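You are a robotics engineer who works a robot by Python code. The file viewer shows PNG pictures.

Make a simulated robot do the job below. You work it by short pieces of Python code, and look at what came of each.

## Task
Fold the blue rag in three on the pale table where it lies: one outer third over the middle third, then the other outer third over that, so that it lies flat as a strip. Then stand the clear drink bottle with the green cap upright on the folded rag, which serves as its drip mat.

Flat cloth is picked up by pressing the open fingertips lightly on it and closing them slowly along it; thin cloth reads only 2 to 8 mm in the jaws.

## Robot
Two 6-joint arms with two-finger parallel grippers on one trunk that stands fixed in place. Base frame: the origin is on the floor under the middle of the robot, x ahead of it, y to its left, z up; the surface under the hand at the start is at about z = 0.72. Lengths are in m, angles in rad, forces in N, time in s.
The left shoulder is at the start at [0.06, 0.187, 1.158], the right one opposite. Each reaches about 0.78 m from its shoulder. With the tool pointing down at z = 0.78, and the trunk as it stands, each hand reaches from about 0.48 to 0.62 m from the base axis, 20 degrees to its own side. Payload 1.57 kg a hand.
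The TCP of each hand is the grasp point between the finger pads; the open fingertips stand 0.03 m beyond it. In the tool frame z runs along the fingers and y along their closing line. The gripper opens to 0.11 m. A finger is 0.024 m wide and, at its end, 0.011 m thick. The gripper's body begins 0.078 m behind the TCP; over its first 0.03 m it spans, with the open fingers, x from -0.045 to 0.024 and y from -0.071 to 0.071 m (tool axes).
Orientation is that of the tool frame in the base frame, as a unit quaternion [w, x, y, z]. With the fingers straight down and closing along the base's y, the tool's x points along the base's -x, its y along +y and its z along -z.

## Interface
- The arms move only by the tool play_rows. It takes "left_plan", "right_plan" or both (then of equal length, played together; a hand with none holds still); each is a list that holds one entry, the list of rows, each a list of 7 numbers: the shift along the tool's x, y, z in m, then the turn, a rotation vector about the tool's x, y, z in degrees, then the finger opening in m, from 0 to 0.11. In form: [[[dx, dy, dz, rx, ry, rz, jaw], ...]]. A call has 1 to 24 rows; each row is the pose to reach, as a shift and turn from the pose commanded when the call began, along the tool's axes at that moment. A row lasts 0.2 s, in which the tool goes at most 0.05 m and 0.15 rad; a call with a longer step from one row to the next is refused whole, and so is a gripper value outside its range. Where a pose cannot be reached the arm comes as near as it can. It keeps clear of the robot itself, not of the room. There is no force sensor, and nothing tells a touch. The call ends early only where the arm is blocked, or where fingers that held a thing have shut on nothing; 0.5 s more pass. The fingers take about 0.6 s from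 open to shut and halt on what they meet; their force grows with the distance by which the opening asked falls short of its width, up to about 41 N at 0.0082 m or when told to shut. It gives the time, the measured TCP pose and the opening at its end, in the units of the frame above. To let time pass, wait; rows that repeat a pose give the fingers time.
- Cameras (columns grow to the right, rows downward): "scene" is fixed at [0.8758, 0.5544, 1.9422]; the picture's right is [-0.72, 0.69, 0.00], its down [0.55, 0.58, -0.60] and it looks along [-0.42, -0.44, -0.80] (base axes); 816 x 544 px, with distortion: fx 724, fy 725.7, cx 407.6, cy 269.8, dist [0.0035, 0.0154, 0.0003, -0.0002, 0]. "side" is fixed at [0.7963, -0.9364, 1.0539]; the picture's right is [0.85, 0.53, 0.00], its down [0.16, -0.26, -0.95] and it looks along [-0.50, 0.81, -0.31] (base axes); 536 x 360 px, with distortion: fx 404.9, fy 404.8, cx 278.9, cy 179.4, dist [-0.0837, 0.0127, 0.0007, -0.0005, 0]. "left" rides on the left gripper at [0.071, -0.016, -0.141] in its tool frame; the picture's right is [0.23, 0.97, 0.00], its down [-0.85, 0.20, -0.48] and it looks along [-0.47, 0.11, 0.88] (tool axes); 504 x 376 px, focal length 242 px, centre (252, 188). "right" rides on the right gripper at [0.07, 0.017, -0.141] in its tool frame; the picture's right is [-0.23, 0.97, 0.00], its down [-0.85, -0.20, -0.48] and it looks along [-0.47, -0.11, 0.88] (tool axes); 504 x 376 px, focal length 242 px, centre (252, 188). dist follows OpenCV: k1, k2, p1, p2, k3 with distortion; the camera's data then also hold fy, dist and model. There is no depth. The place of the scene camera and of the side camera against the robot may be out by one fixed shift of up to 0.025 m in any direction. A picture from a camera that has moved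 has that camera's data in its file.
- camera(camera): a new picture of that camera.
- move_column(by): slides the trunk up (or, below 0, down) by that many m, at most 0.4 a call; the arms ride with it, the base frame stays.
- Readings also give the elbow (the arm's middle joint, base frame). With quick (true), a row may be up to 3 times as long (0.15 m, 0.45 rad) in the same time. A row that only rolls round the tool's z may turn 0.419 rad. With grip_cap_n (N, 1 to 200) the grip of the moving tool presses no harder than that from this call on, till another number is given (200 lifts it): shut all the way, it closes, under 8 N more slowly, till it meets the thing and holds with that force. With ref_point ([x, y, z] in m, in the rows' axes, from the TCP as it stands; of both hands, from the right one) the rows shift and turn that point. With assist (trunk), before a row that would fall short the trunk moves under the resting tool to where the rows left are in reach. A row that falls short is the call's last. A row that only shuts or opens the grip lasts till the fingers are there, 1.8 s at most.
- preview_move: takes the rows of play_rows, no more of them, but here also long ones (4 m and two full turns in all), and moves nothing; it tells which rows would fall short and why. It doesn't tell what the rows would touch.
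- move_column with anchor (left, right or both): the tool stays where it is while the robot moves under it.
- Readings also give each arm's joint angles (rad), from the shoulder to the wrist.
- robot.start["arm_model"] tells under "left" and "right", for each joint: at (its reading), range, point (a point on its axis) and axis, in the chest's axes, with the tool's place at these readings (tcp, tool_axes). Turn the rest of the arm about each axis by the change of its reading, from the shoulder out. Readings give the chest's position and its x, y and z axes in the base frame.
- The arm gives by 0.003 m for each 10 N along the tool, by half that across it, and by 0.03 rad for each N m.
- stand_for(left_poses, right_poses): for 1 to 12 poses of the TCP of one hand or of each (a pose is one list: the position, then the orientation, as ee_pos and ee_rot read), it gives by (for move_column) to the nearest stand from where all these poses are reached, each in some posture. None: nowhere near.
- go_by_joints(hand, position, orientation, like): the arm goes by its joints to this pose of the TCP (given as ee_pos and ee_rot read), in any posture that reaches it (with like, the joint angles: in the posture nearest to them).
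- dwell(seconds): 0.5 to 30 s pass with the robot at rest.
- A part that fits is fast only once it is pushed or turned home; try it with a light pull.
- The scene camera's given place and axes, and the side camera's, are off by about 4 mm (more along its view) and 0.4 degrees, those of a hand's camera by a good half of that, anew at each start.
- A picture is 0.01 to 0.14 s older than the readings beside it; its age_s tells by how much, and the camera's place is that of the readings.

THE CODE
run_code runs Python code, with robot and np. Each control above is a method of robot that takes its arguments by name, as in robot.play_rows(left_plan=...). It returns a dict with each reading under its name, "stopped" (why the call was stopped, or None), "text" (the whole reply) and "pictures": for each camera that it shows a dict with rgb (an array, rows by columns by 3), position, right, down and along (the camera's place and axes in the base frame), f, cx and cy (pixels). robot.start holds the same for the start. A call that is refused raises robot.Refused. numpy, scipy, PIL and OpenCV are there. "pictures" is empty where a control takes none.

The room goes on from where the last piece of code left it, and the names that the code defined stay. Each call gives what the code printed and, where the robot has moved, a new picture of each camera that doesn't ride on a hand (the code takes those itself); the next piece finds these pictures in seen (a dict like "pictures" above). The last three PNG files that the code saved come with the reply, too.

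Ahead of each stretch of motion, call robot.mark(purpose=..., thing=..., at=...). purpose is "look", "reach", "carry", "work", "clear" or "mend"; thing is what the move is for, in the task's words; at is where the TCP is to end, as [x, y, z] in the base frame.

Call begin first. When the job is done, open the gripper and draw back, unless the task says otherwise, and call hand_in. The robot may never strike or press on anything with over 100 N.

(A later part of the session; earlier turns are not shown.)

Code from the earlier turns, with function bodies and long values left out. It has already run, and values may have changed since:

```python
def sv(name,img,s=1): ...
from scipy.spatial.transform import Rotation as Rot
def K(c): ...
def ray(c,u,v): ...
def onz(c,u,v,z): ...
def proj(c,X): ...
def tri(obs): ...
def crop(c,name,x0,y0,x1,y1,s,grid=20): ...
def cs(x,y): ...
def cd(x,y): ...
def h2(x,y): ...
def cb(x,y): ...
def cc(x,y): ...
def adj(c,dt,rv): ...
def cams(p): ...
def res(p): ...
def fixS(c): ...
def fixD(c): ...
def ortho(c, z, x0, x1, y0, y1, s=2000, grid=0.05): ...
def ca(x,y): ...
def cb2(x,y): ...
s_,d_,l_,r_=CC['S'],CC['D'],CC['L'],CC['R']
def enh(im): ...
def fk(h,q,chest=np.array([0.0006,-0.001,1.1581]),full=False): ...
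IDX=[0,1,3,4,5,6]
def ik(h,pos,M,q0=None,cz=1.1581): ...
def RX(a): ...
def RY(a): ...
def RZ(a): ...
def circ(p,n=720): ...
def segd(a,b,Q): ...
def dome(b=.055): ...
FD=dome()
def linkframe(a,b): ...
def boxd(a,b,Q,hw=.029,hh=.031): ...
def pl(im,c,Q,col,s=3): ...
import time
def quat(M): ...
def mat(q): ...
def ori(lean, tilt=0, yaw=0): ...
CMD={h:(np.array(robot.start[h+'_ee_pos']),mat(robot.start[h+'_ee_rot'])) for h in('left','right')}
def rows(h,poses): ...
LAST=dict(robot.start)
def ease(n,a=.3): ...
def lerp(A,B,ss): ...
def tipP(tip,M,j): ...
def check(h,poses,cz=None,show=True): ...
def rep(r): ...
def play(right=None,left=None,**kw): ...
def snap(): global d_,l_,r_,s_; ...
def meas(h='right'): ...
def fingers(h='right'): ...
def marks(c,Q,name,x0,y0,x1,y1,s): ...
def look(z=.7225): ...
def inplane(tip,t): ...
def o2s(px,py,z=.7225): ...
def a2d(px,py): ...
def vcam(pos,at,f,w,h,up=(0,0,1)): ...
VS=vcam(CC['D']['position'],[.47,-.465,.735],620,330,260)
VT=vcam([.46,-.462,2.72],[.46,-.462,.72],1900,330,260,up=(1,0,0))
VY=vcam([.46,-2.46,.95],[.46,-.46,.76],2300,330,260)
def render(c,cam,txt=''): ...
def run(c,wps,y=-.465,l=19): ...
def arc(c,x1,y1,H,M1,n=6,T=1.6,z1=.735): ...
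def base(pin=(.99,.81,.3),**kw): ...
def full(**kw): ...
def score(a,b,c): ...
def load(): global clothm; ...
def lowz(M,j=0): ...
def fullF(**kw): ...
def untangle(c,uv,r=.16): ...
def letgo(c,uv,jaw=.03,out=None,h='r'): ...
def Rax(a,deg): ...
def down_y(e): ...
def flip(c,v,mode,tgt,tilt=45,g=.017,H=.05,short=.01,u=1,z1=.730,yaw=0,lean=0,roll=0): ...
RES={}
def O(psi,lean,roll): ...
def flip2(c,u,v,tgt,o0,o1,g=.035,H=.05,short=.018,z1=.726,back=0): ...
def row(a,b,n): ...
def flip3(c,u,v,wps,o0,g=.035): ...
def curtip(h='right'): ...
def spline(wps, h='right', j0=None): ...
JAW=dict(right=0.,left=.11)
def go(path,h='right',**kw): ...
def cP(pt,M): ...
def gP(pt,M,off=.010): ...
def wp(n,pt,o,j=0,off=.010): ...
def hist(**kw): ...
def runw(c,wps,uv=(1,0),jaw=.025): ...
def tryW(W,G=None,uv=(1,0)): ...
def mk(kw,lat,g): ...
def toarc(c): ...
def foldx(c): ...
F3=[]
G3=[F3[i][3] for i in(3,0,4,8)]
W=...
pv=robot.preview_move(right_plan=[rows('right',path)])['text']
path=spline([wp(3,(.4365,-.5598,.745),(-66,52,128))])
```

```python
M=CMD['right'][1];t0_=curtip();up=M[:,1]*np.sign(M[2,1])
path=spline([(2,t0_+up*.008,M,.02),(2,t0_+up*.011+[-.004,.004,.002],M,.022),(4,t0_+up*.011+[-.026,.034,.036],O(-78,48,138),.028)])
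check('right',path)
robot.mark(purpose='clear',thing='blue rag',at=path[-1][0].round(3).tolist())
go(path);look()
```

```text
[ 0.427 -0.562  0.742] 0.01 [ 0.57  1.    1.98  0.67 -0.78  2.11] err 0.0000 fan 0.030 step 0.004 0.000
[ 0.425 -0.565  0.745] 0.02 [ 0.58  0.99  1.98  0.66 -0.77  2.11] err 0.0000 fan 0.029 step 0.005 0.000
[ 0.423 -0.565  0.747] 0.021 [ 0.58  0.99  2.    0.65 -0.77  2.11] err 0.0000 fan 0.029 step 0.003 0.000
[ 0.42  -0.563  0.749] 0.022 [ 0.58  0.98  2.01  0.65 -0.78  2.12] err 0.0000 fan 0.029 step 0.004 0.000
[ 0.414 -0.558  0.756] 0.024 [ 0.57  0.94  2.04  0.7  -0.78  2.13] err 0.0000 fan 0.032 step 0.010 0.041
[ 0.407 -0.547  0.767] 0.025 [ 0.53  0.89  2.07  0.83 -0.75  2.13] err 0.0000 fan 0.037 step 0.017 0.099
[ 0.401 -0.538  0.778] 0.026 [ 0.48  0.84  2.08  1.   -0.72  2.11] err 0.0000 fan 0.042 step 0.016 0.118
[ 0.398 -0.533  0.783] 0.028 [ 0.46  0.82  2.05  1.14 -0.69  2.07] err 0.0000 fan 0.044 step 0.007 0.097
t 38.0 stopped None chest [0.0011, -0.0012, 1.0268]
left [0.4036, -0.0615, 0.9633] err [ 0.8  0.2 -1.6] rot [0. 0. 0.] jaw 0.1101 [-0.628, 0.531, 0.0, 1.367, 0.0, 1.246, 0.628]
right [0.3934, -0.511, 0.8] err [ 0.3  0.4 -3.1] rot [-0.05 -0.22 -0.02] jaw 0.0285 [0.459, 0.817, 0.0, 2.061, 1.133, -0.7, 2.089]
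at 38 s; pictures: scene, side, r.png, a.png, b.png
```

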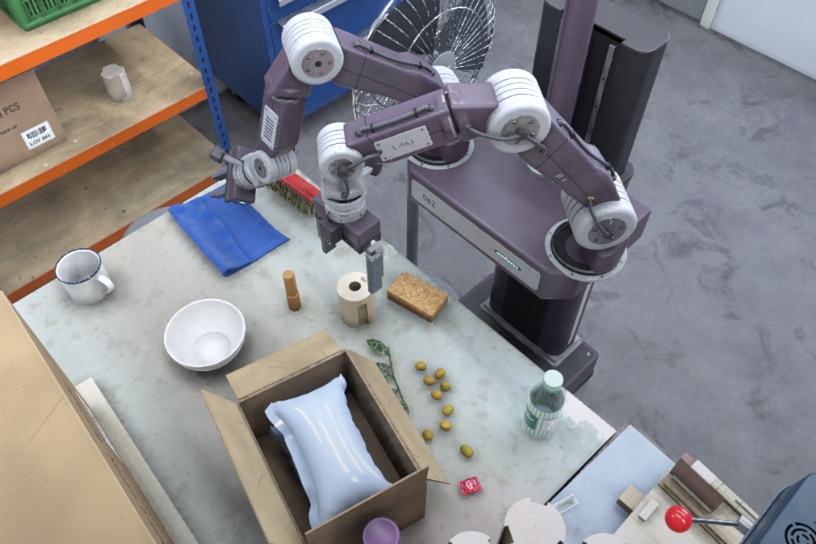

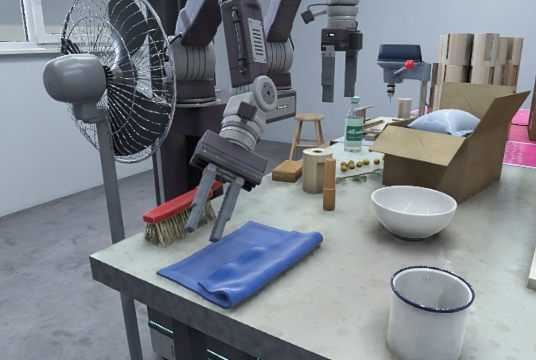

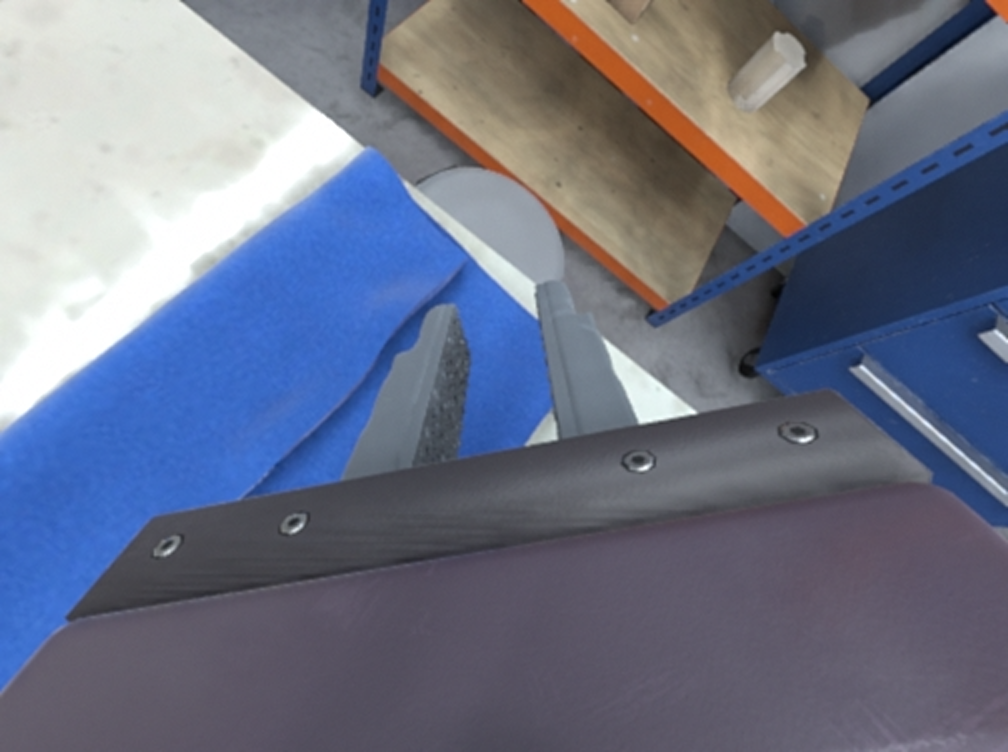

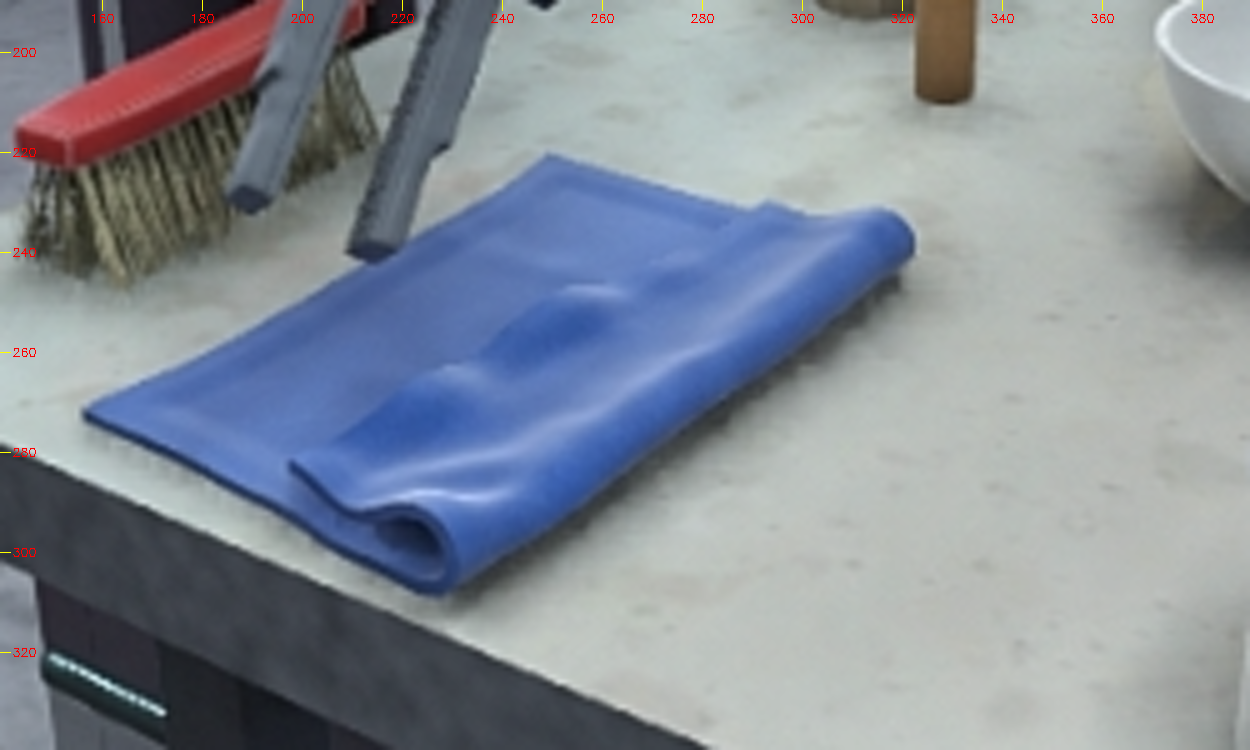

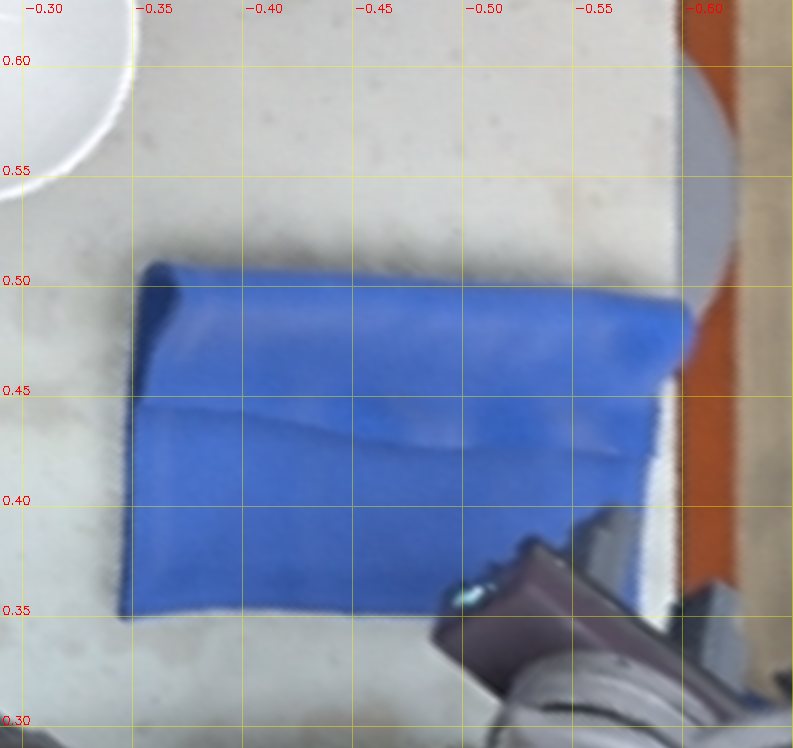

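```python
F1=dict(s=s_,d=d_,r=r_,l=l_)
print('B',tri([(s_,*o2s(119,619)),(d_,*a2d(548,154))]),'A',onz(d_,*a2d(83,413),.7215),'D',tri([(s_,*o2s(654,457)),(d_,*a2d(290,460)),(r_,*h2(469,256))]),'C',tri([(s_,*o2s(142,403)),(d_,*a2d(767,202))]))
def shiftc(c,dx,dy,rot):
    c=c.copy();c.x[:,:2]=(c.x[:,:2]-[.346,-.343])@RZ(rot)[:2,:2].T+[.346+dx,-.343+dy];c.mu=.45;c.mus=.9;c.ex[:]=False;c.anc={};return c
H0=[shiftc(RES['P4'][i][-1],.003,-.002,-1.8) for i in(0,3,2)]
for c in H0: print(foldx(c).round(3),c.at(1,1).round(3),c.at(1,0).round(3),c.x[:,2].max().round(3))
def grab(c,uv,o,az,lat,g,j=.03):
    c=c.copy();M=O(*o);uu=np.array([np.cos(np.radians(az)),np.sin(np.radians(az)),0]);ww=np.array([-uu[1],uu[0],0]);ww*=np.sign(ww[1])*(-1 if uv[1] else 1)
    pt=c.at(*uv)+lat*ww-g*uu;pt[2]=.718;tp=cP(pt,M)
    c.go(.02,r=(tp+[0,0,.02],M,j));c.go(.15,r=(tp,M,j));c.go(.6,puff=True,r=(tp-(j/2-.002)*uu,M,0));return c
def runw2(c,wps,uv,off=.01,jaw=.022):
    c=c.copy();st=[]
    for T,p,o in wps: Mi=O(*o);c.go(T,r=(gP(p,Mi,off),Mi,0));st.append(c.copy())
    c.go(.3);st.append(c.copy());letgo(c,uv,jaw=jaw,out=-Mi[:,2]*.04+[.015,0,0]);st.append(c);return st
def show(R):
    sv('a.png',np.vstack([np.hstack([render(s[-2],VT,'      '+n)[:,30:300] for s in sts]+[render(s[-1],VT)[:,30:300] for s in sts]) for n,sts in R.items()]))
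    for n,sts in R.items(): print(n,[(s[-1].at(0,1)[:2].round(3).tolist(),s[-1].at(0,0)[:2].round(3).tolist(),float(s[-1].x[:,2].max().round(3))) for s in sts])
t0=time.time()
GB=[grab(c,(0,1),(-100,45,0),170,.013,.021) for c in H0];GA=[grab(c,(0,0),(-92,45,180),178,.013,.021) for c in H0]
R={}
R['B1']=[runw2(c,[(.5,(.385,-.362,.762),(-92,43,-40)),(.5,(.43,-.368,.782),(-80,42,-90)),(.5,(.47,-.368,.772),(-68,40,-135)),(.4,(.487,-.366,.752),(-62,40,-165))],(0,1)) for c in GB]
R['B2']=[runw2(c,[(.5,(.385,-.365,.76),(-95,45,-30)),(.5,(.43,-.382,.778),(-90,47,-70)),(.5,(.47,-.385,.77),(-85,50,-105)),(.4,(.487,-.372,.754),(-82,52,-130))],(0,1)) for c in GB]
R['A1']=[runw2(c,[(.5,(.378,-.562,.763),(-100,45,145)),(.6,(.412,-.54,.778),(-104,45,102)),(.6,(.456,-.528,.768),(-106,47,65)),(.4,(.476,-.537,.754),(-108,50,50)),(.5,(.48,-.563,.753),(-112,52,48))],(0,0),off=-.01) for c in GA]
print(time.time()-t0);show(R)
sv('b.png',np.vstack([np.hstack([render(s,VS) for s in R[n][0][:3]+R[n][0][-2:]]) for n in R]+[np.hstack([render(R[n][i][-1],VY) for n,i in(('B1',0),('B2',0),('B2',1),('A1',0),('A1',1))])]))
```

```text
B (array([ 0.34707985, -0.34573598,  0.72103994]), [0.0009, 0.0009]) A [ 0.34028161 -0.57951708  0.7215    ] D (array([ 0.42751341, -0.57879827,  0.7340023 ]), [0.0023, 0.0011, 0.0025]) C (array([ 0.44861215, -0.35055202,  0.72771923]), [0.0, 0.0])
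[0.512 0.507 0.502] [ 0.439 -0.355  0.724] [ 0.43  -0.59   0.723] 0.732
[0.509 0.506 0.503] [ 0.436 -0.356  0.724] [ 0.431 -0.591  0.723] 0.734
[0.517 0.512 0.508] [ 0.445 -0.355  0.724] [ 0.436 -0.59   0.724] 0.724
50.13120245933533
B1 [([0.478, -0.34], [0.362, -0.504], 0.747), ([0.468, -0.338], [0.358, -0.508], 0.747), ([0.434, -0.332], [0.341, -0.545], 0.739)]
B2 [([0.483, -0.346], [0.361, -0.518], 0.747), ([0.493, -0.349], [0.486, -0.583], 0.734), ([0.433, -0.334], [0.343, -0.548], 0.739)]
A1 [([0.477, -0.349], [0.47, -0.583], 0.734), ([0.475, -0.347], [0.471, -0.581], 0.734), ([0.49, -0.352], [0.479, -0.586], 0.728)]
at 38 s; pictures: a.png, b.png
```

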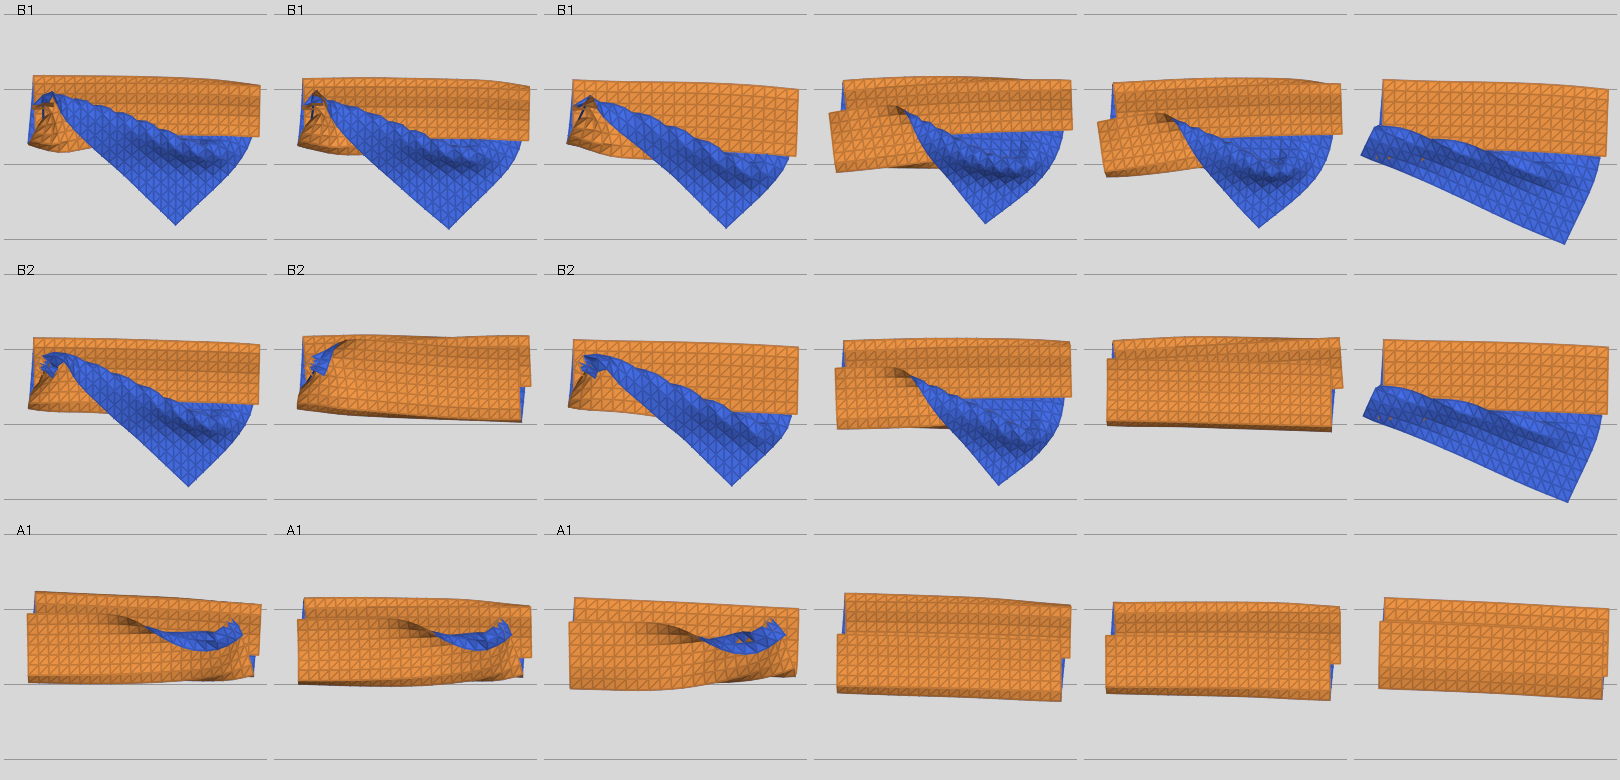

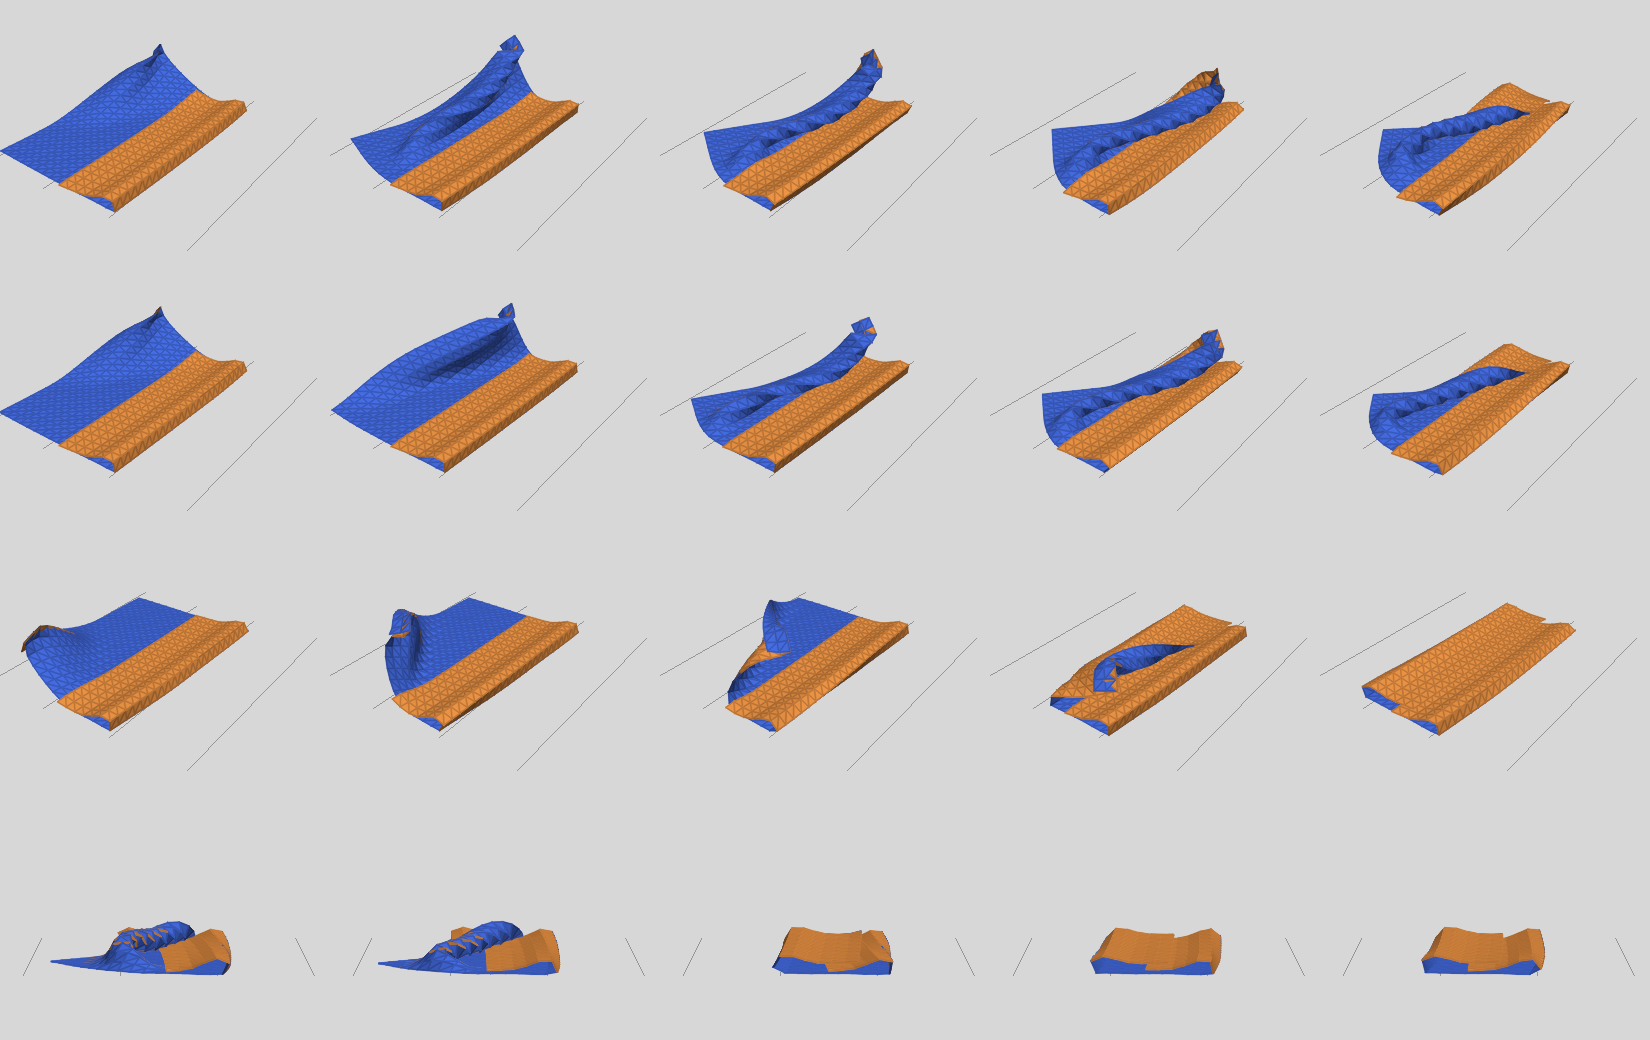

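```python
H0=[shiftc(RES['P4'][i][-1],.001,-.002,-1.8) for i in(0,3,1)]
GA=[grab(c,(0,0),(-92,45,180),178,lat,.021) for c,lat in zip(H0,(.013,.010,.015))]
def metr(c):
    X=c.x.reshape(c.N,c.N,3)[:,[-1,c.N//2,0],0];return np.round(np.r_[X.max(0)-X.min(0)+.004,X.max(0)+.002-X[0],X[-1]-X.min(0)+.002]*1000).astype(int).tolist()
def PA(xm,ym,xe,ye,zm=.768,r=48,ze=.753): return [(.5,(.378,-.562,.763),(-100,45,145)),(.6,(.414,(ym-.555)/2,.778),(-104,45,102)),(.6,(xm-.022,ym,zm),(-106,47,65)),(.4,(xm,ym-.009,.756),(-108,50,50)),(.5,(xe,ye,ze),(-112,52,r))]
t0=time.time();R={}
for n,w_ in {'x495':PA(.485,-.528,.495,-.565),'x495 y535':PA(.485,-.535,.495,-.567),'x505':PA(.485,-.528,.505,-.568),'late':PA(.468,-.530,.495,-.570),'r25':PA(.48,-.530,.492,-.568,r=25)}.items():
    R[n]=[runw2(c,w_,(0,0),off=-.01) for c in GA];print(n,[metr(s[-1]) for s in R[n]])
print(time.time()-t0);show(R)
```

```text
x495 [[99, 99, 99, 22, 20, 16, 45, 45, 45], [100, 97, 95, 37, 32, 21, 35, 32, 33], [90, 89, 89, 7, 7, 4, 24, 24, 24]]
x495 y535 [[98, 99, 99, 13, 15, 16, 43, 44, 45], [95, 96, 91, 28, 23, 16, 31, 31, 29], [166, 102, 78, 164, 100, 38, 101, 37, 14]]
x505 [[91, 90, 90, 2, 2, 3, 34, 35, 36], [94, 90, 87, 19, 13, 5, 29, 24, 24], [89, 88, 96, 2, 2, 2, 22, 14, 13]]
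late [[89, 89, 89, 9, 11, 11, 24, 24, 24], [95, 95, 92, 20, 20, 16, 30, 30, 29], [165, 100, 78, 163, 98, 34, 102, 35, 14]]
r25 [[90, 98, 99, 4, 13, 21, 36, 43, 47], [94, 98, 99, 28, 32, 34, 29, 33, 38], [165, 100, 78, 163, 98, 32, 101, 34, 14]]
80.94661402702332
x495 [([0.509, -0.35], [0.502, -0.584], 0.733), ([0.475, -0.344], [0.486, -0.577], 0.735), ([0.514, -0.351], [0.504, -0.585], 0.73)]
x495 y535 [([0.519, -0.355], [0.503, -0.588], 0.733), ([0.489, -0.346], [0.491, -0.58], 0.734), ([0.357, -0.399], [0.47, -0.599], 0.741)]
x505 [([0.532, -0.355], [0.516, -0.589], 0.733), ([0.501, -0.347], [0.503, -0.581], 0.734), ([0.52, -0.347], [0.524, -0.581], 0.731)]
late [([0.512, -0.354], [0.497, -0.587], 0.733), ([0.498, -0.35], [0.491, -0.584], 0.734), ([0.357, -0.402], [0.474, -0.599], 0.741)]
r25 [([0.528, -0.36], [0.499, -0.592], 0.734), ([0.487, -0.351], [0.473, -0.585], 0.734), ([0.357, -0.403], [0.476, -0.599], 0.741)]
at 38 s; pictures: a.png
```

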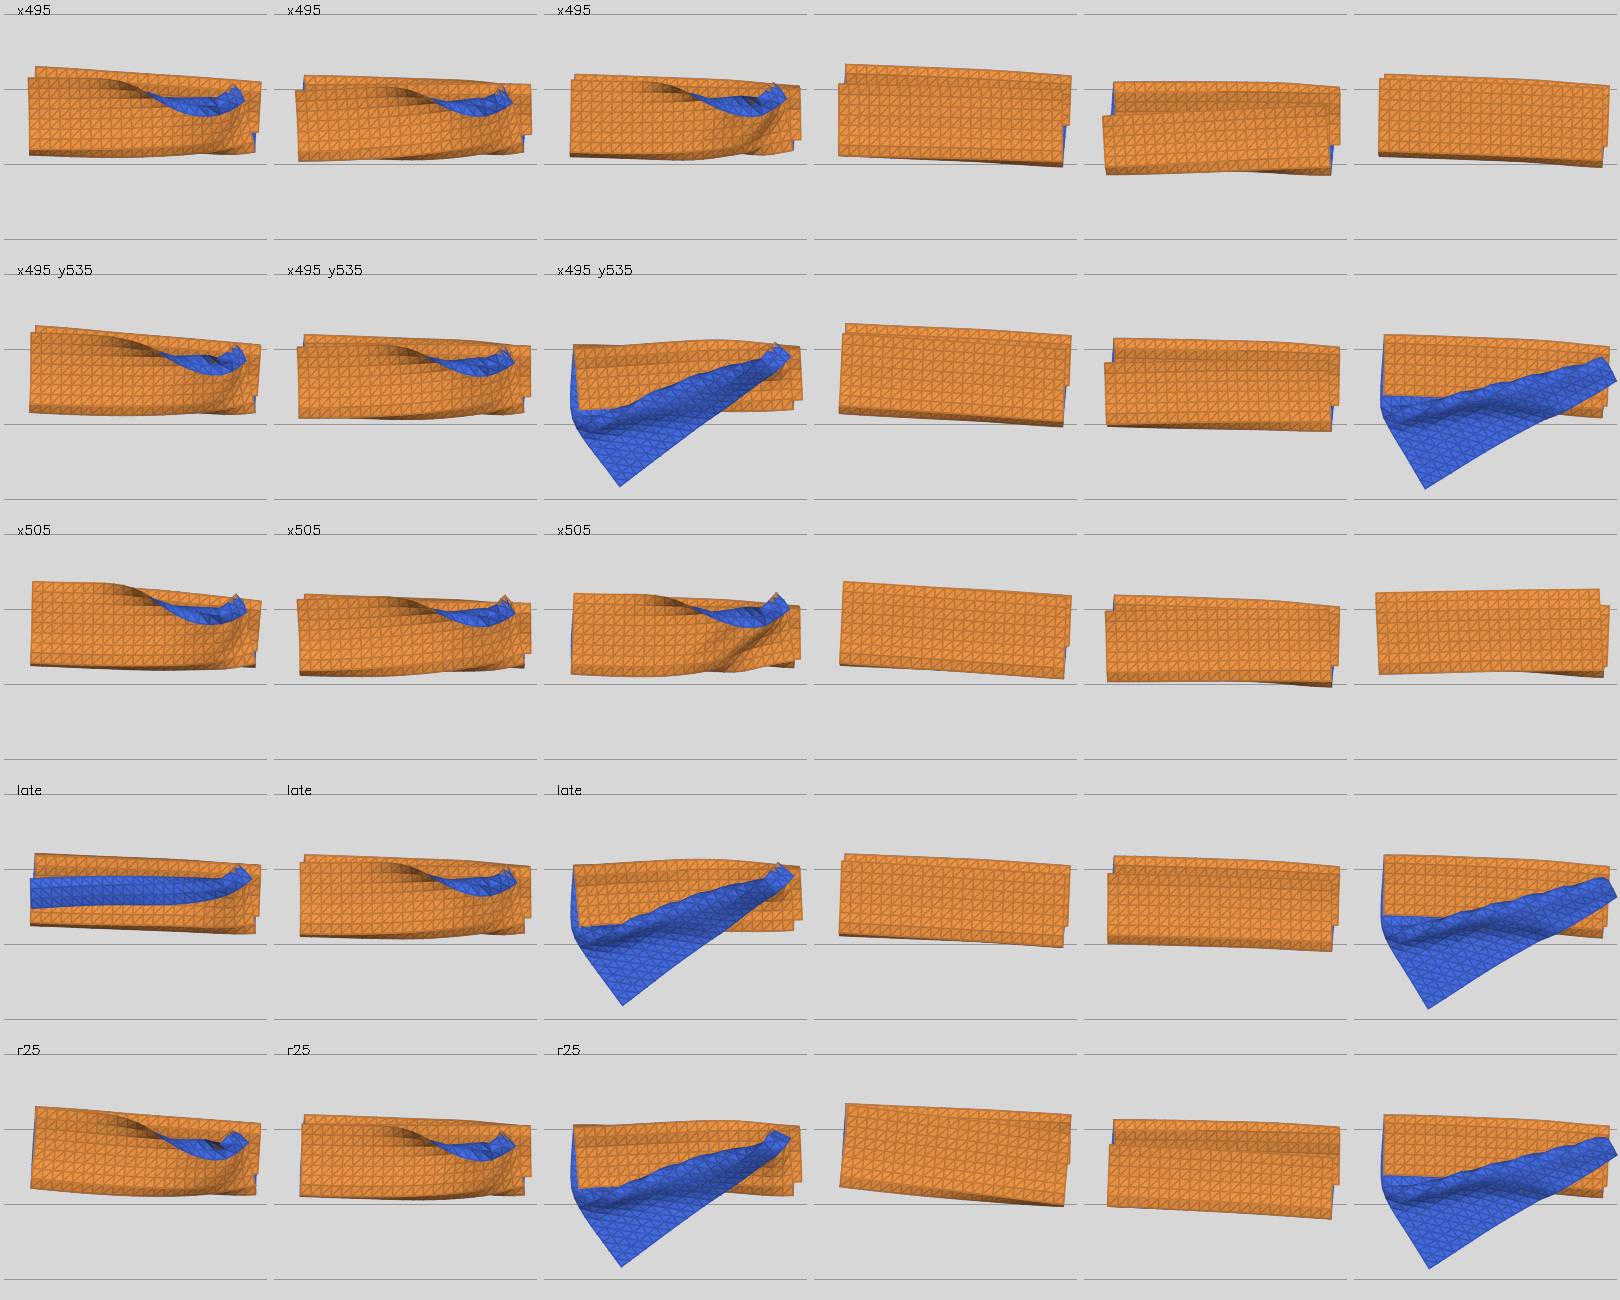

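```python
def gpose(P,uv,o,az,lat,g):
    M=O(*o);uu=np.array([np.cos(np.radians(az)),np.sin(np.radians(az)),0]);ww=np.array([-uu[1],uu[0],0]);ww*=np.sign(ww[1])*(-1 if uv[1] else 1)
    pt=np.array(P)+lat*ww-g*uu;pt[2]=.718;return cP(pt,M),M,uu
def grab2(c,oL,oR,lat=.014,g=.019,j=.032):
    c=c.copy();G=dict(l=gpose(c.at(0,1),(0,1),oL,oL[0]-90,lat,g),r=gpose(c.at(0,0),(0,0),oR,oR[0]-90,lat,g))
    c.go(.02,**{k:(t+[0,0,.02],M,j) for k,(t,M,uu) in G.items()});c.go(.15,**{k:(t,M,j) for k,(t,M,uu) in G.items()});c.go(.6,puff=True,**{k:(t-(j/2-.002)*uu,M,0) for k,(t,M,uu) in G.items()});return c
def two(c,oL0,oL1,oR0,oR1,eL,eR,H=.04,n=6):
    c=c.copy();st=[];g0={k:np.array(c.H[k][0])+s*.008*c.H[k][1][:,0] for k,s in(('l',1),('r',-1))}
    for i in range(1,n+1):
        a=np.pi*i/n*.92;w=(1-np.cos(a))/(1-np.cos(np.pi*.92));goal={}
        for k,s,o0,o1,e in(('l',1,oL0,oL1,eL),('r',-1,oR0,oR1,eR)):
            M=O(*(np.array(o0)+(np.array(o1)-o0)*i/n));goal[k]=(gP(g0[k]*(1-w)+np.array(e)*w+[0,0,H*np.sin(np.pi*i/n)],M,s*.008),M,0)
        c.go(.35,**goal)
        if i==3: st.append(c.copy())
    c.go(.3);st.append(c.copy())
    c.ex=(c.uv[:,0]<.16)&(np.abs(c.uv[:,1]-.5)>.34);c.side={}
    c.go(.25,**{k:(np.array(p)+M[:,1]*np.sign(M[2,1])*.008,M,.022) for k,(p,M,j) in c.H.items()})
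    c.go(.5,**{k:(np.array(p)-M[:,2]*.035+[.02,0,0],M,.022) for k,(p,M,j) in c.H.items()});c.H={};c.settle(.5);st.append(c);return st
t0=time.time();oL0=(-85,32,0);oR0=(-95,30,180)
G4=[grab2(c,oL0,oR0) for c in H0];R={}
for n,(oL1,oR1) in {'small':((-62,42,-40),(-115,30,150)),'mid':((-62,42,-80),(-115,32,115)),'big':((-62,42,-120),(-110,35,70))}.items():
    R[n]=[two(c,oL0,oL1,oR0,oR1,(.488,-.366,.748),(.478,-.568,.748)) for c in G4];print(n,[metr(s[-1]) for s in R[n]])
print(time.time()-t0);show(R)
sv('b.png',np.vstack([np.hstack([render(s,VS) for s in R[n][0]+R[n][1][1:]]) for n in R]))
```

```text
small [[90, 87, 89, 14, 2, 2, 24, 21, 13], [95, 91, 88, 21, 15, 8, 31, 26, 24], [79, 79, 79, 50, 49, 48, 13, 13, 14]]
mid [[87, 88, 88, 2, 2, 2, 21, 21, 19], [95, 91, 88, 22, 14, 7, 31, 25, 23], [88, 89, 97, 2, 2, 2, 22, 13, 13]]
big [[89, 90, 92, 10, 13, 16, 23, 24, 27], [89, 89, 89, 10, 10, 10, 23, 24, 24], [89, 89, 92, 13, 2, 2, 24, 22, 13]]
54.578906536102295
small [([0.507, -0.345], [0.521, -0.577], 0.734), ([0.498, -0.346], [0.504, -0.58], 0.734), ([0.471, -0.349], [0.464, -0.583], 0.734)]
mid [([0.519, -0.351], [0.513, -0.585], 0.734), ([0.498, -0.346], [0.505, -0.58], 0.734), ([0.52, -0.345], [0.529, -0.578], 0.731)]
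big [([0.511, -0.354], [0.496, -0.587], 0.734), ([0.51, -0.351], [0.502, -0.584], 0.735), ([0.509, -0.343], [0.524, -0.576], 0.733)]
at 38 s; pictures: a.png, b.png
```

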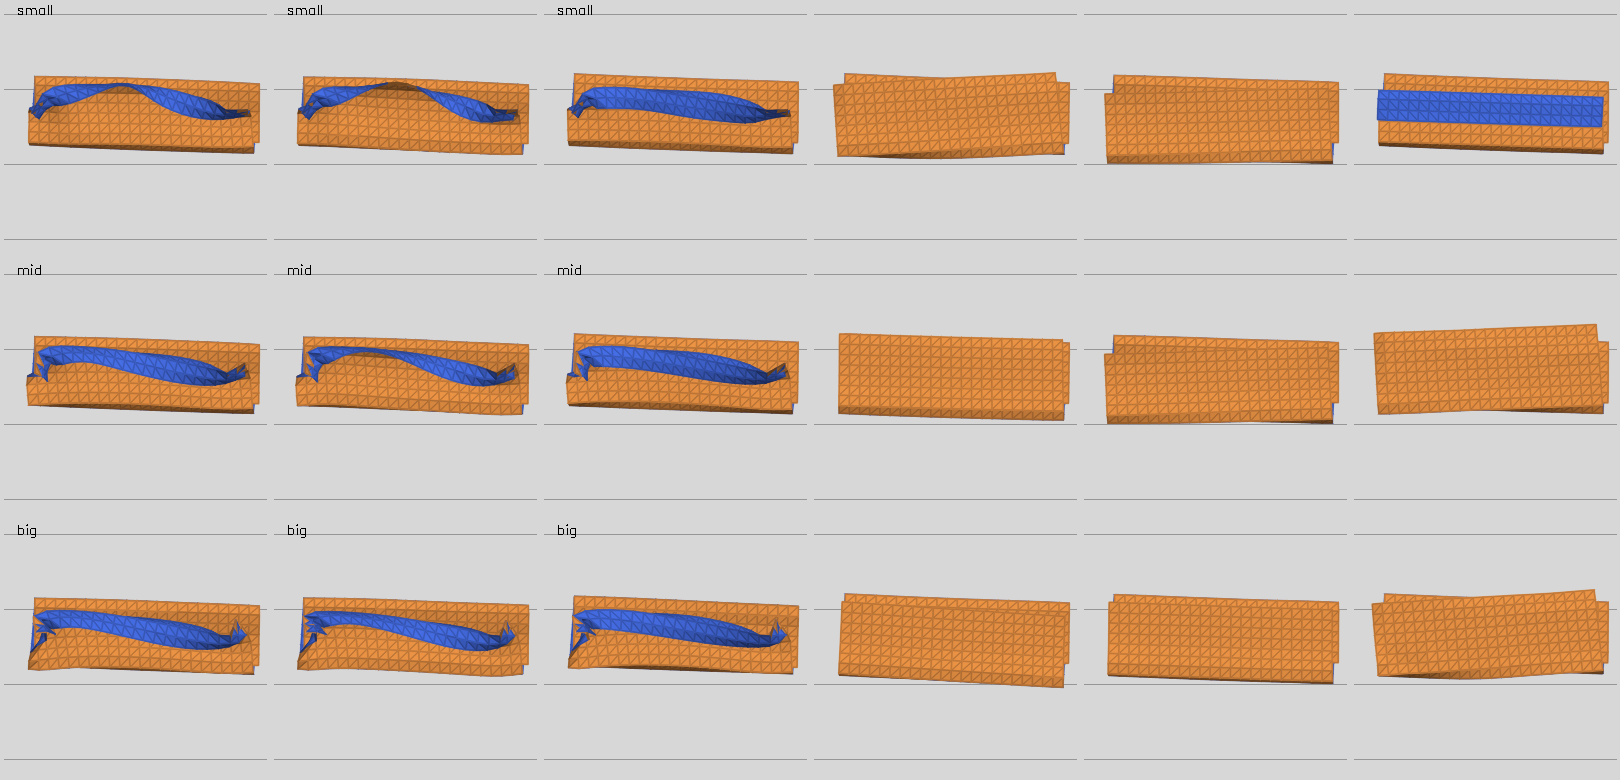

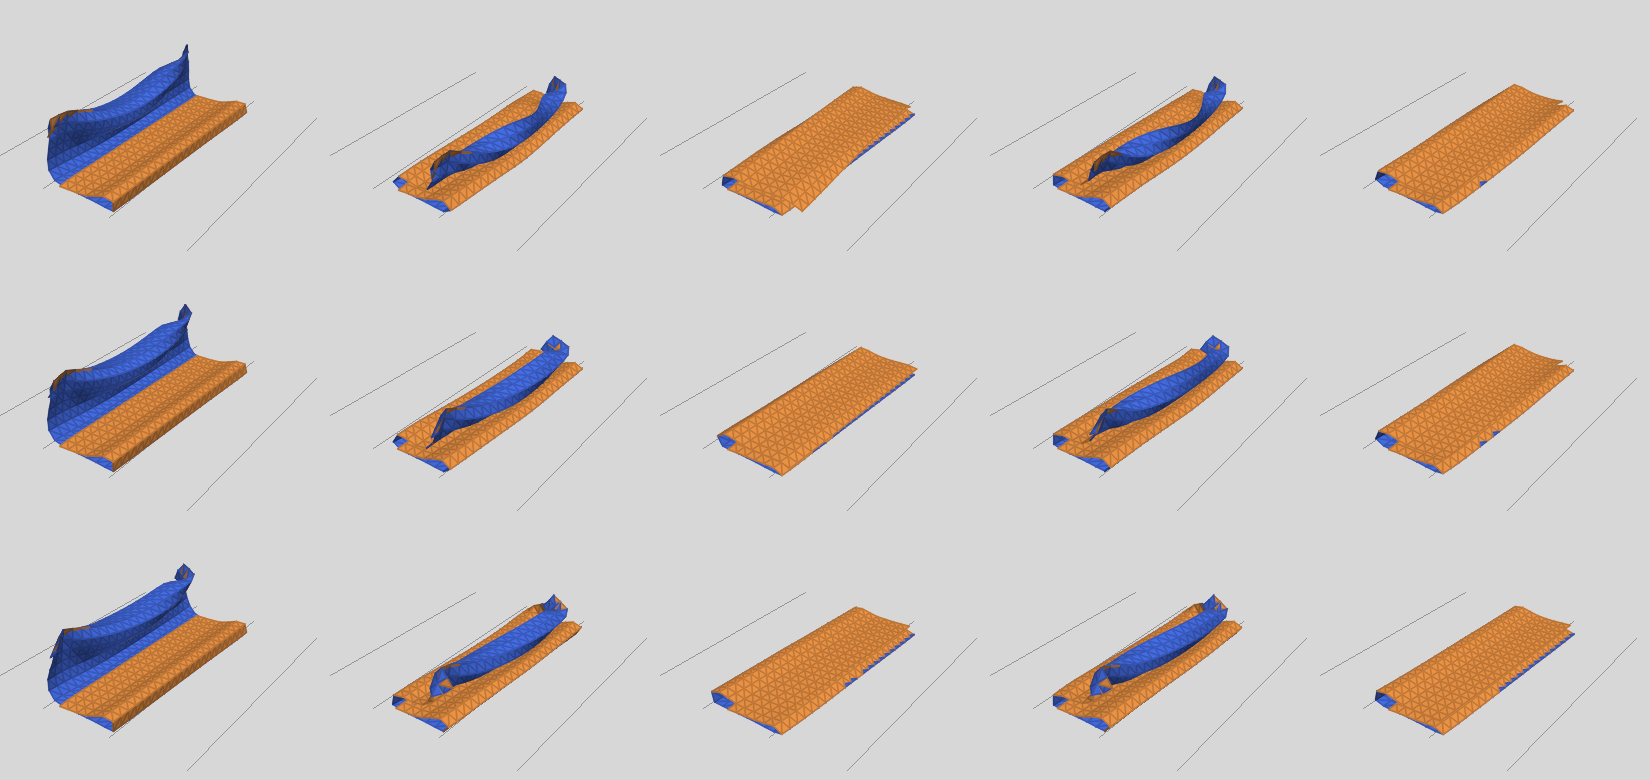

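```python
def spheres(h,q,p,M,j,cz):
    S_=[]
    for s in(-1,1):
        for z in(.018,-.01,-.04,-.065): S_.append((p+M@[0,s*(j/2+.007),z],.014))
    for y in(-.045,-.015,.015,.045): S_.append((p+M@[0,y,-.1],.034))
    S_.append((p+M@[-.03,0,-.1],.027))
    for z in(-.14,-.17,-.2): S_.append((p+M@[0,0,z],.038))
    S_.append((p+M@[0,0,-.243],.05));S_.append((p+M@[.076,.017*(1 if h=='right' else -1),-.152],.026))
    _,_,J=fk(h,q,np.array([0.001,-.001,cz]),True)
    for t in np.linspace(.2,.85,5): S_.append((J[3]*(1-t)+J[5]*t,.046))
    S_.append((J[3],.062))
    for t in np.linspace(.25,.8,4): S_.append((J[1]*(1-t)+J[3]*t,.052))
    S_.append((J[1],.075))
    return np.array([s[0] for s in S_]),np.array([s[1] for s in S_])
CYL=dict(peg=(.448,-.201,.013,.828),roll=(.3685,-.100,.035,.814),bowl=(.632,-.227,.079,.785),mug=(.726,-.525,.062,.796),bottle=(.2957,.310,.03,.897))
BOX=dict(brush=([.228,-.53,.7],[.285,-.36,.78]),handle=([.232,-.38,.7],[.265,-.24,.795]),box=([.47,-.07,.7],[.78,.31,.88]),cork=([.2,-.11,.7],[.3,.02,.75]),
  logs=([.44,.38,.7],[.9,.9,1.06]),side=([.16,.48,.7],[.5,.9,.80]),drill=([.18,.55,.7],[.45,.95,1.1]))
def obst(C_,R_,cz,skip=()):
    d={}
    for n,(x,y,r,t) in CYL.items(): d[n]=(np.hypot(np.maximum(np.hypot(C_[:,0]-x,C_[:,1]-y)-r,0),np.maximum(C_[:,2]-t,0))-R_).min()
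    for n,(a,b) in BOX.items(): d[n]=(np.linalg.norm(C_-np.clip(C_,a,b),axis=1)-R_).min()
    d['chest']=(np.linalg.norm(C_[:24]-np.clip(C_[:24],[-.1,-.27,cz-.2],[.14,.27,cz-.09]),axis=1)-R_[:24]).min()
    for s in skip: d.pop(s)
    n=min(d,key=d.get);return '%s %.3f'%(n,d[n])
def check2(right=None,left=None,start=None,cz=None,every=1,skip=()):
    cz=LAST['chest position'][2] if cz is None else cz;n=len(right or left)
    st=start or {h:(np.array(LAST[h+'_joint angles'],float),(*CMD[h],JAW[h])) for h in('left','right')};st=dict(st);Pz=dict(right=right,left=left);mx=np.zeros(2)
    for i in range(n):
        o=[];SS={}
        for h in('left','right'):
            q,prev=st[h];p,M,j=Pz[h][i] if Pz[h] else prev;q,e=ik(h,p,M,q,cz);st[h]=(q,(p,M,j));SS[h]=spheres(h,q,p,M,j,cz)
            mx=np.maximum(mx,[np.linalg.norm(p-prev[0]),Rot.from_matrix(prev[1].T@M).magnitude()])
            if Pz[h]: o+=[h[0],(p+.03*M[:,2]).round(3),q[IDX].round(2),'ERR %.3f'%e if e>5e-4 else '',obst(*SS[h],cz,skip)]
        _,_,J=fk('right',st['right'][0],np.array([0,0,cz]),True)
        dm=(np.linalg.norm(SS['left'][0][:,None]-SS['right'][0][None],axis=2)-SS['left'][1][:,None]-SS['right'][1][None]).min()
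        if i%every==0 or i==n-1: print(*o,'fan %.3f arms %.3f'%(boxd(J[1],J[3],FD,.036,.04),dm))
    print('max step',mx.round(3));return st
Bc=np.array([.3475,-.3457,.7215]);Ac=np.array([.3403,-.5795,.7215])
oL0=(-92,33,0);oR0=(-90,37,180);ML,MR=O(*oL0),O(*oR0)
tL=cP([Bc[0]+.0015+.018,Bc[1]-.014,.7195],ML);tR=cP([Ac[0]+.0015+.018,Ac[1]+.014,.7195],MR)
pL=spline([(7,np.array([.375,-.265,.905]),O(-55,22,0),.06),(7,tL+[0,0,.032],ML,.032)],'left')
pR=spline([(9,tR+[0,0,.036],MR,.032),(5,tR+[0,0,.032],MR,.032)],'right')
st=check2(pR,pL)
print(robot.preview_move(right_plan=[rows('right',pR)],left_plan=[rows('left',pL)])['text'])
def arcpath(g0,e,o0,o1,s,n=16,H=.04):
    out=[]
    for t in ease(n,.15):
        w=(1-np.cos(np.pi*t*.92))/(1-np.cos(np.pi*.92));M=O(*(np.array(o0)+(np.array(o1)-o0)*t))
        out.append(tipP(gP(np.array(g0)*(1-w)+np.array(e)*w+[0,0,H*np.sin(np.pi*t)],M,s*.008),M,0))
    return out
oL1=(-62,43,-95);oR1=(-112,32,100)
aL=arcpath(tL+[.014,0,0]+.008*ML[:,0],(.481,-.366,.75),oL0,oL1,1);aR=arcpath(tR+[.014,0,0]-.008*MR[:,0],(.468,-.568,.75),oR0,oR1,-1)
check2([tipP(tR,MR,.032)]+aR,[tipP(tL,ML,.032)]+aL,start=st,every=2)
print(robot.preview_move(right_plan=[rows('right',pR[1::2]+aR)],left_plan=[rows('left',pL[1::2]+aL)])['text'])
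```

```text
l [ 0.401 -0.07   0.934] [-0.66  0.52  1.4  -0.01  1.19  0.56]  box 0.077 r [ 0.396 -0.535  0.782] [ 0.46  0.82  2.03  1.21 -0.68  2.1 ]  brush 0.077 fan 0.044 arms 0.136
l [ 0.398 -0.094  0.932] [-0.71  0.5   1.43 -0.03  1.11  0.49]  box 0.073 r [ 0.393 -0.538  0.781] [ 0.48  0.82  2.    1.27 -0.66  2.14]  brush 0.078 fan 0.043 arms 0.117
l [ 0.393 -0.127  0.928] [-0.78  0.51  1.44 -0.05  1.02  0.42]  box 0.070 r [ 0.388 -0.544  0.778] [ 0.5   0.82  1.97  1.34 -0.63  2.18]  brush 0.072 fan 0.041 arms 0.095
l [ 0.388 -0.166  0.924] [-0.85  0.54  1.43 -0.06  0.94  0.34]  box 0.083 r [ 0.382 -0.551  0.776] [ 0.52  0.83  1.94  1.41 -0.6   2.22]  brush 0.065 fan 0.038 arms 0.075
l [ 0.382 -0.205  0.918] [-0.91  0.58  1.4  -0.06  0.87  0.24]  peg 0.094 r [ 0.376 -0.558  0.773] [ 0.56  0.83  1.91  1.48 -0.58  2.26]  brush 0.059 fan 0.035 arms 0.059
l [ 0.378 -0.239  0.912] [-0.95  0.63  1.35 -0.04  0.81  0.13]  peg 0.086 r [ 0.37  -0.564  0.769] [ 0.59  0.83  1.89  1.54 -0.55  2.29]  brush 0.053 fan 0.031 arms 0.049
l [ 0.375 -0.265  0.905] [-0.96  0.68  1.3  -0.    0.78  0.  ]  peg 0.086 r [ 0.365 -0.57   0.767] [ 0.61  0.84  1.87  1.58 -0.53  2.31]  brush 0.048 fan 0.028 arms 0.046
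l [ 0.373 -0.285  0.892] [-0.97  0.74  1.26  0.06  0.73 -0.14]  peg 0.085 r [ 0.361 -0.574  0.764] [ 0.63  0.84  1.86  1.61 -0.51  2.33]  brush 0.045 fan 0.026 arms 0.047
l [ 0.371 -0.306  0.869] [-0.97  0.81  1.23  0.15  0.68 -0.3 ]  peg 0.087 r [ 0.36  -0.575  0.763] [ 0.64  0.84  1.85  1.62 -0.5   2.34]  brush 0.044 fan 0.025 arms 0.048
l [ 0.37  -0.326  0.84 ] [-0.96  0.91  1.17  0.25  0.63 -0.5 ]  handle 0.079 r [ 0.36  -0.575  0.762] [ 0.64  0.85  1.85  1.61 -0.5   2.34]  brush 0.044 fan 0.025 arms 0.040
l [ 0.369 -0.343  0.811] [-0.95  1.01  1.1   0.37  0.6  -0.69]  brush 0.056 r [ 0.36  -0.575  0.761] [ 0.64  0.85  1.85  1.61 -0.5   2.35]  brush 0.043 fan 0.025 arms 0.034
l [ 0.368 -0.357  0.784] [-0.94  1.12  1.01  0.47  0.6  -0.87]  brush 0.043 r [ 0.36  -0.575  0.76 ] [ 0.64  0.85  1.85  1.61 -0.5   2.35]  brush 0.043 fan 0.025 arms 0.038
l [ 0.367 -0.366  0.765] [-0.93  1.2   0.91  0.55  0.63 -1.  ]  brush 0.043 r [ 0.36  -0.575  0.759] [ 0.64  0.86  1.85  1.6  -0.5   2.35]  brush 0.043 fan 0.025 arms 0.046
l [ 0.367 -0.37   0.758] [-0.92  1.25  0.86  0.6   0.66 -1.1 ]  brush 0.045 r [ 0.36  -0.575  0.759] [ 0.64  0.86  1.85  1.6  -0.5   2.36]  brush 0.043 fan 0.025 arms 0.051
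max step [0.038 0.174]
every row is in reach
l [ 0.367 -0.37   0.726] [-0.92  1.33  0.82  0.63  0.63 -1.13]  handle 0.037 r [ 0.36  -0.575  0.727] [ 0.64  0.95  1.82  1.48 -0.51  2.49]  brush 0.025 fan 0.023 arms 0.051
l [ 0.382 -0.37   0.734] [-0.9   1.34  0.76  0.61  0.65 -0.99]  peg 0.049 r [ 0.375 -0.575  0.735] [ 0.61  0.95  1.74  1.66 -0.52  2.25]  brush 0.043 fan 0.026 arms 0.053
l [ 0.393 -0.369  0.753] [-0.89  1.27  0.86  0.63  0.59 -0.72]  peg 0.037 r [ 0.384 -0.575  0.753] [ 0.59  0.93  1.67  1.89 -0.57  1.87]  brush 0.071 fan 0.029 arms 0.062
l [ 0.41  -0.368  0.768] [-0.88  1.24  0.88  0.63  0.55 -0.42]  peg 0.028 r [ 0.4   -0.575  0.769] [ 0.57  0.94  1.55  2.1  -0.65  1.5 ]  brush 0.102 fan 0.031 arms 0.072
l [ 0.432 -0.367  0.778] [-0.86  1.24  0.86  0.61  0.52 -0.1 ]  peg 0.020 r [ 0.42  -0.574  0.778] [ 0.54  0.98  1.39  2.26 -0.76  1.18]  brush 0.123 fan 0.034 arms 0.071
l [ 0.454 -0.366  0.779] [-0.85  1.26  0.82  0.59  0.49  0.21]  peg 0.012 r [ 0.441 -0.574  0.779] [ 0.52  1.06  1.19  2.37 -0.88  0.9 ]  brush 0.144 fan 0.035 arms 0.074
l [ 0.473 -0.364  0.771] [-0.84  1.3   0.79  0.57  0.43  0.52]  peg 0.005 r [ 0.459 -0.573  0.772] [ 0.5   1.15  1.01  2.44 -0.96  0.67] ERR 0.004 mug 0.137 fan 0.036 arms 0.074
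l [ 0.485 -0.362  0.757] [-0.84  1.33  0.79  0.56  0.35  0.82]  peg 0.008 r [ 0.472 -0.572  0.758] [ 0.5   1.21  0.94  2.46 -0.96  0.5 ] ERR 0.013 mug 0.123 fan 0.036 arms 0.078
l [ 0.488 -0.362  0.75 ] [-0.85  1.35  0.81  0.57  0.3   0.94]  peg 0.012 r [ 0.475 -0.572  0.751] [ 0.5   1.23  0.92  2.47 -0.96  0.43] ERR 0.016 mug 0.119 fan 0.036 arms 0.081
max step [0.032 0.156]
right hand would fall short: row 20, 21, 22, 23 (row 20: joint 5 at its end (1 is at the shoulder); short by 0.012 m and 0.087 rad; another posture of the arm reaches the last pose; with assist the robot looks for a place from which the rows are in reach)
at 38 s; pictures: scene, side
```

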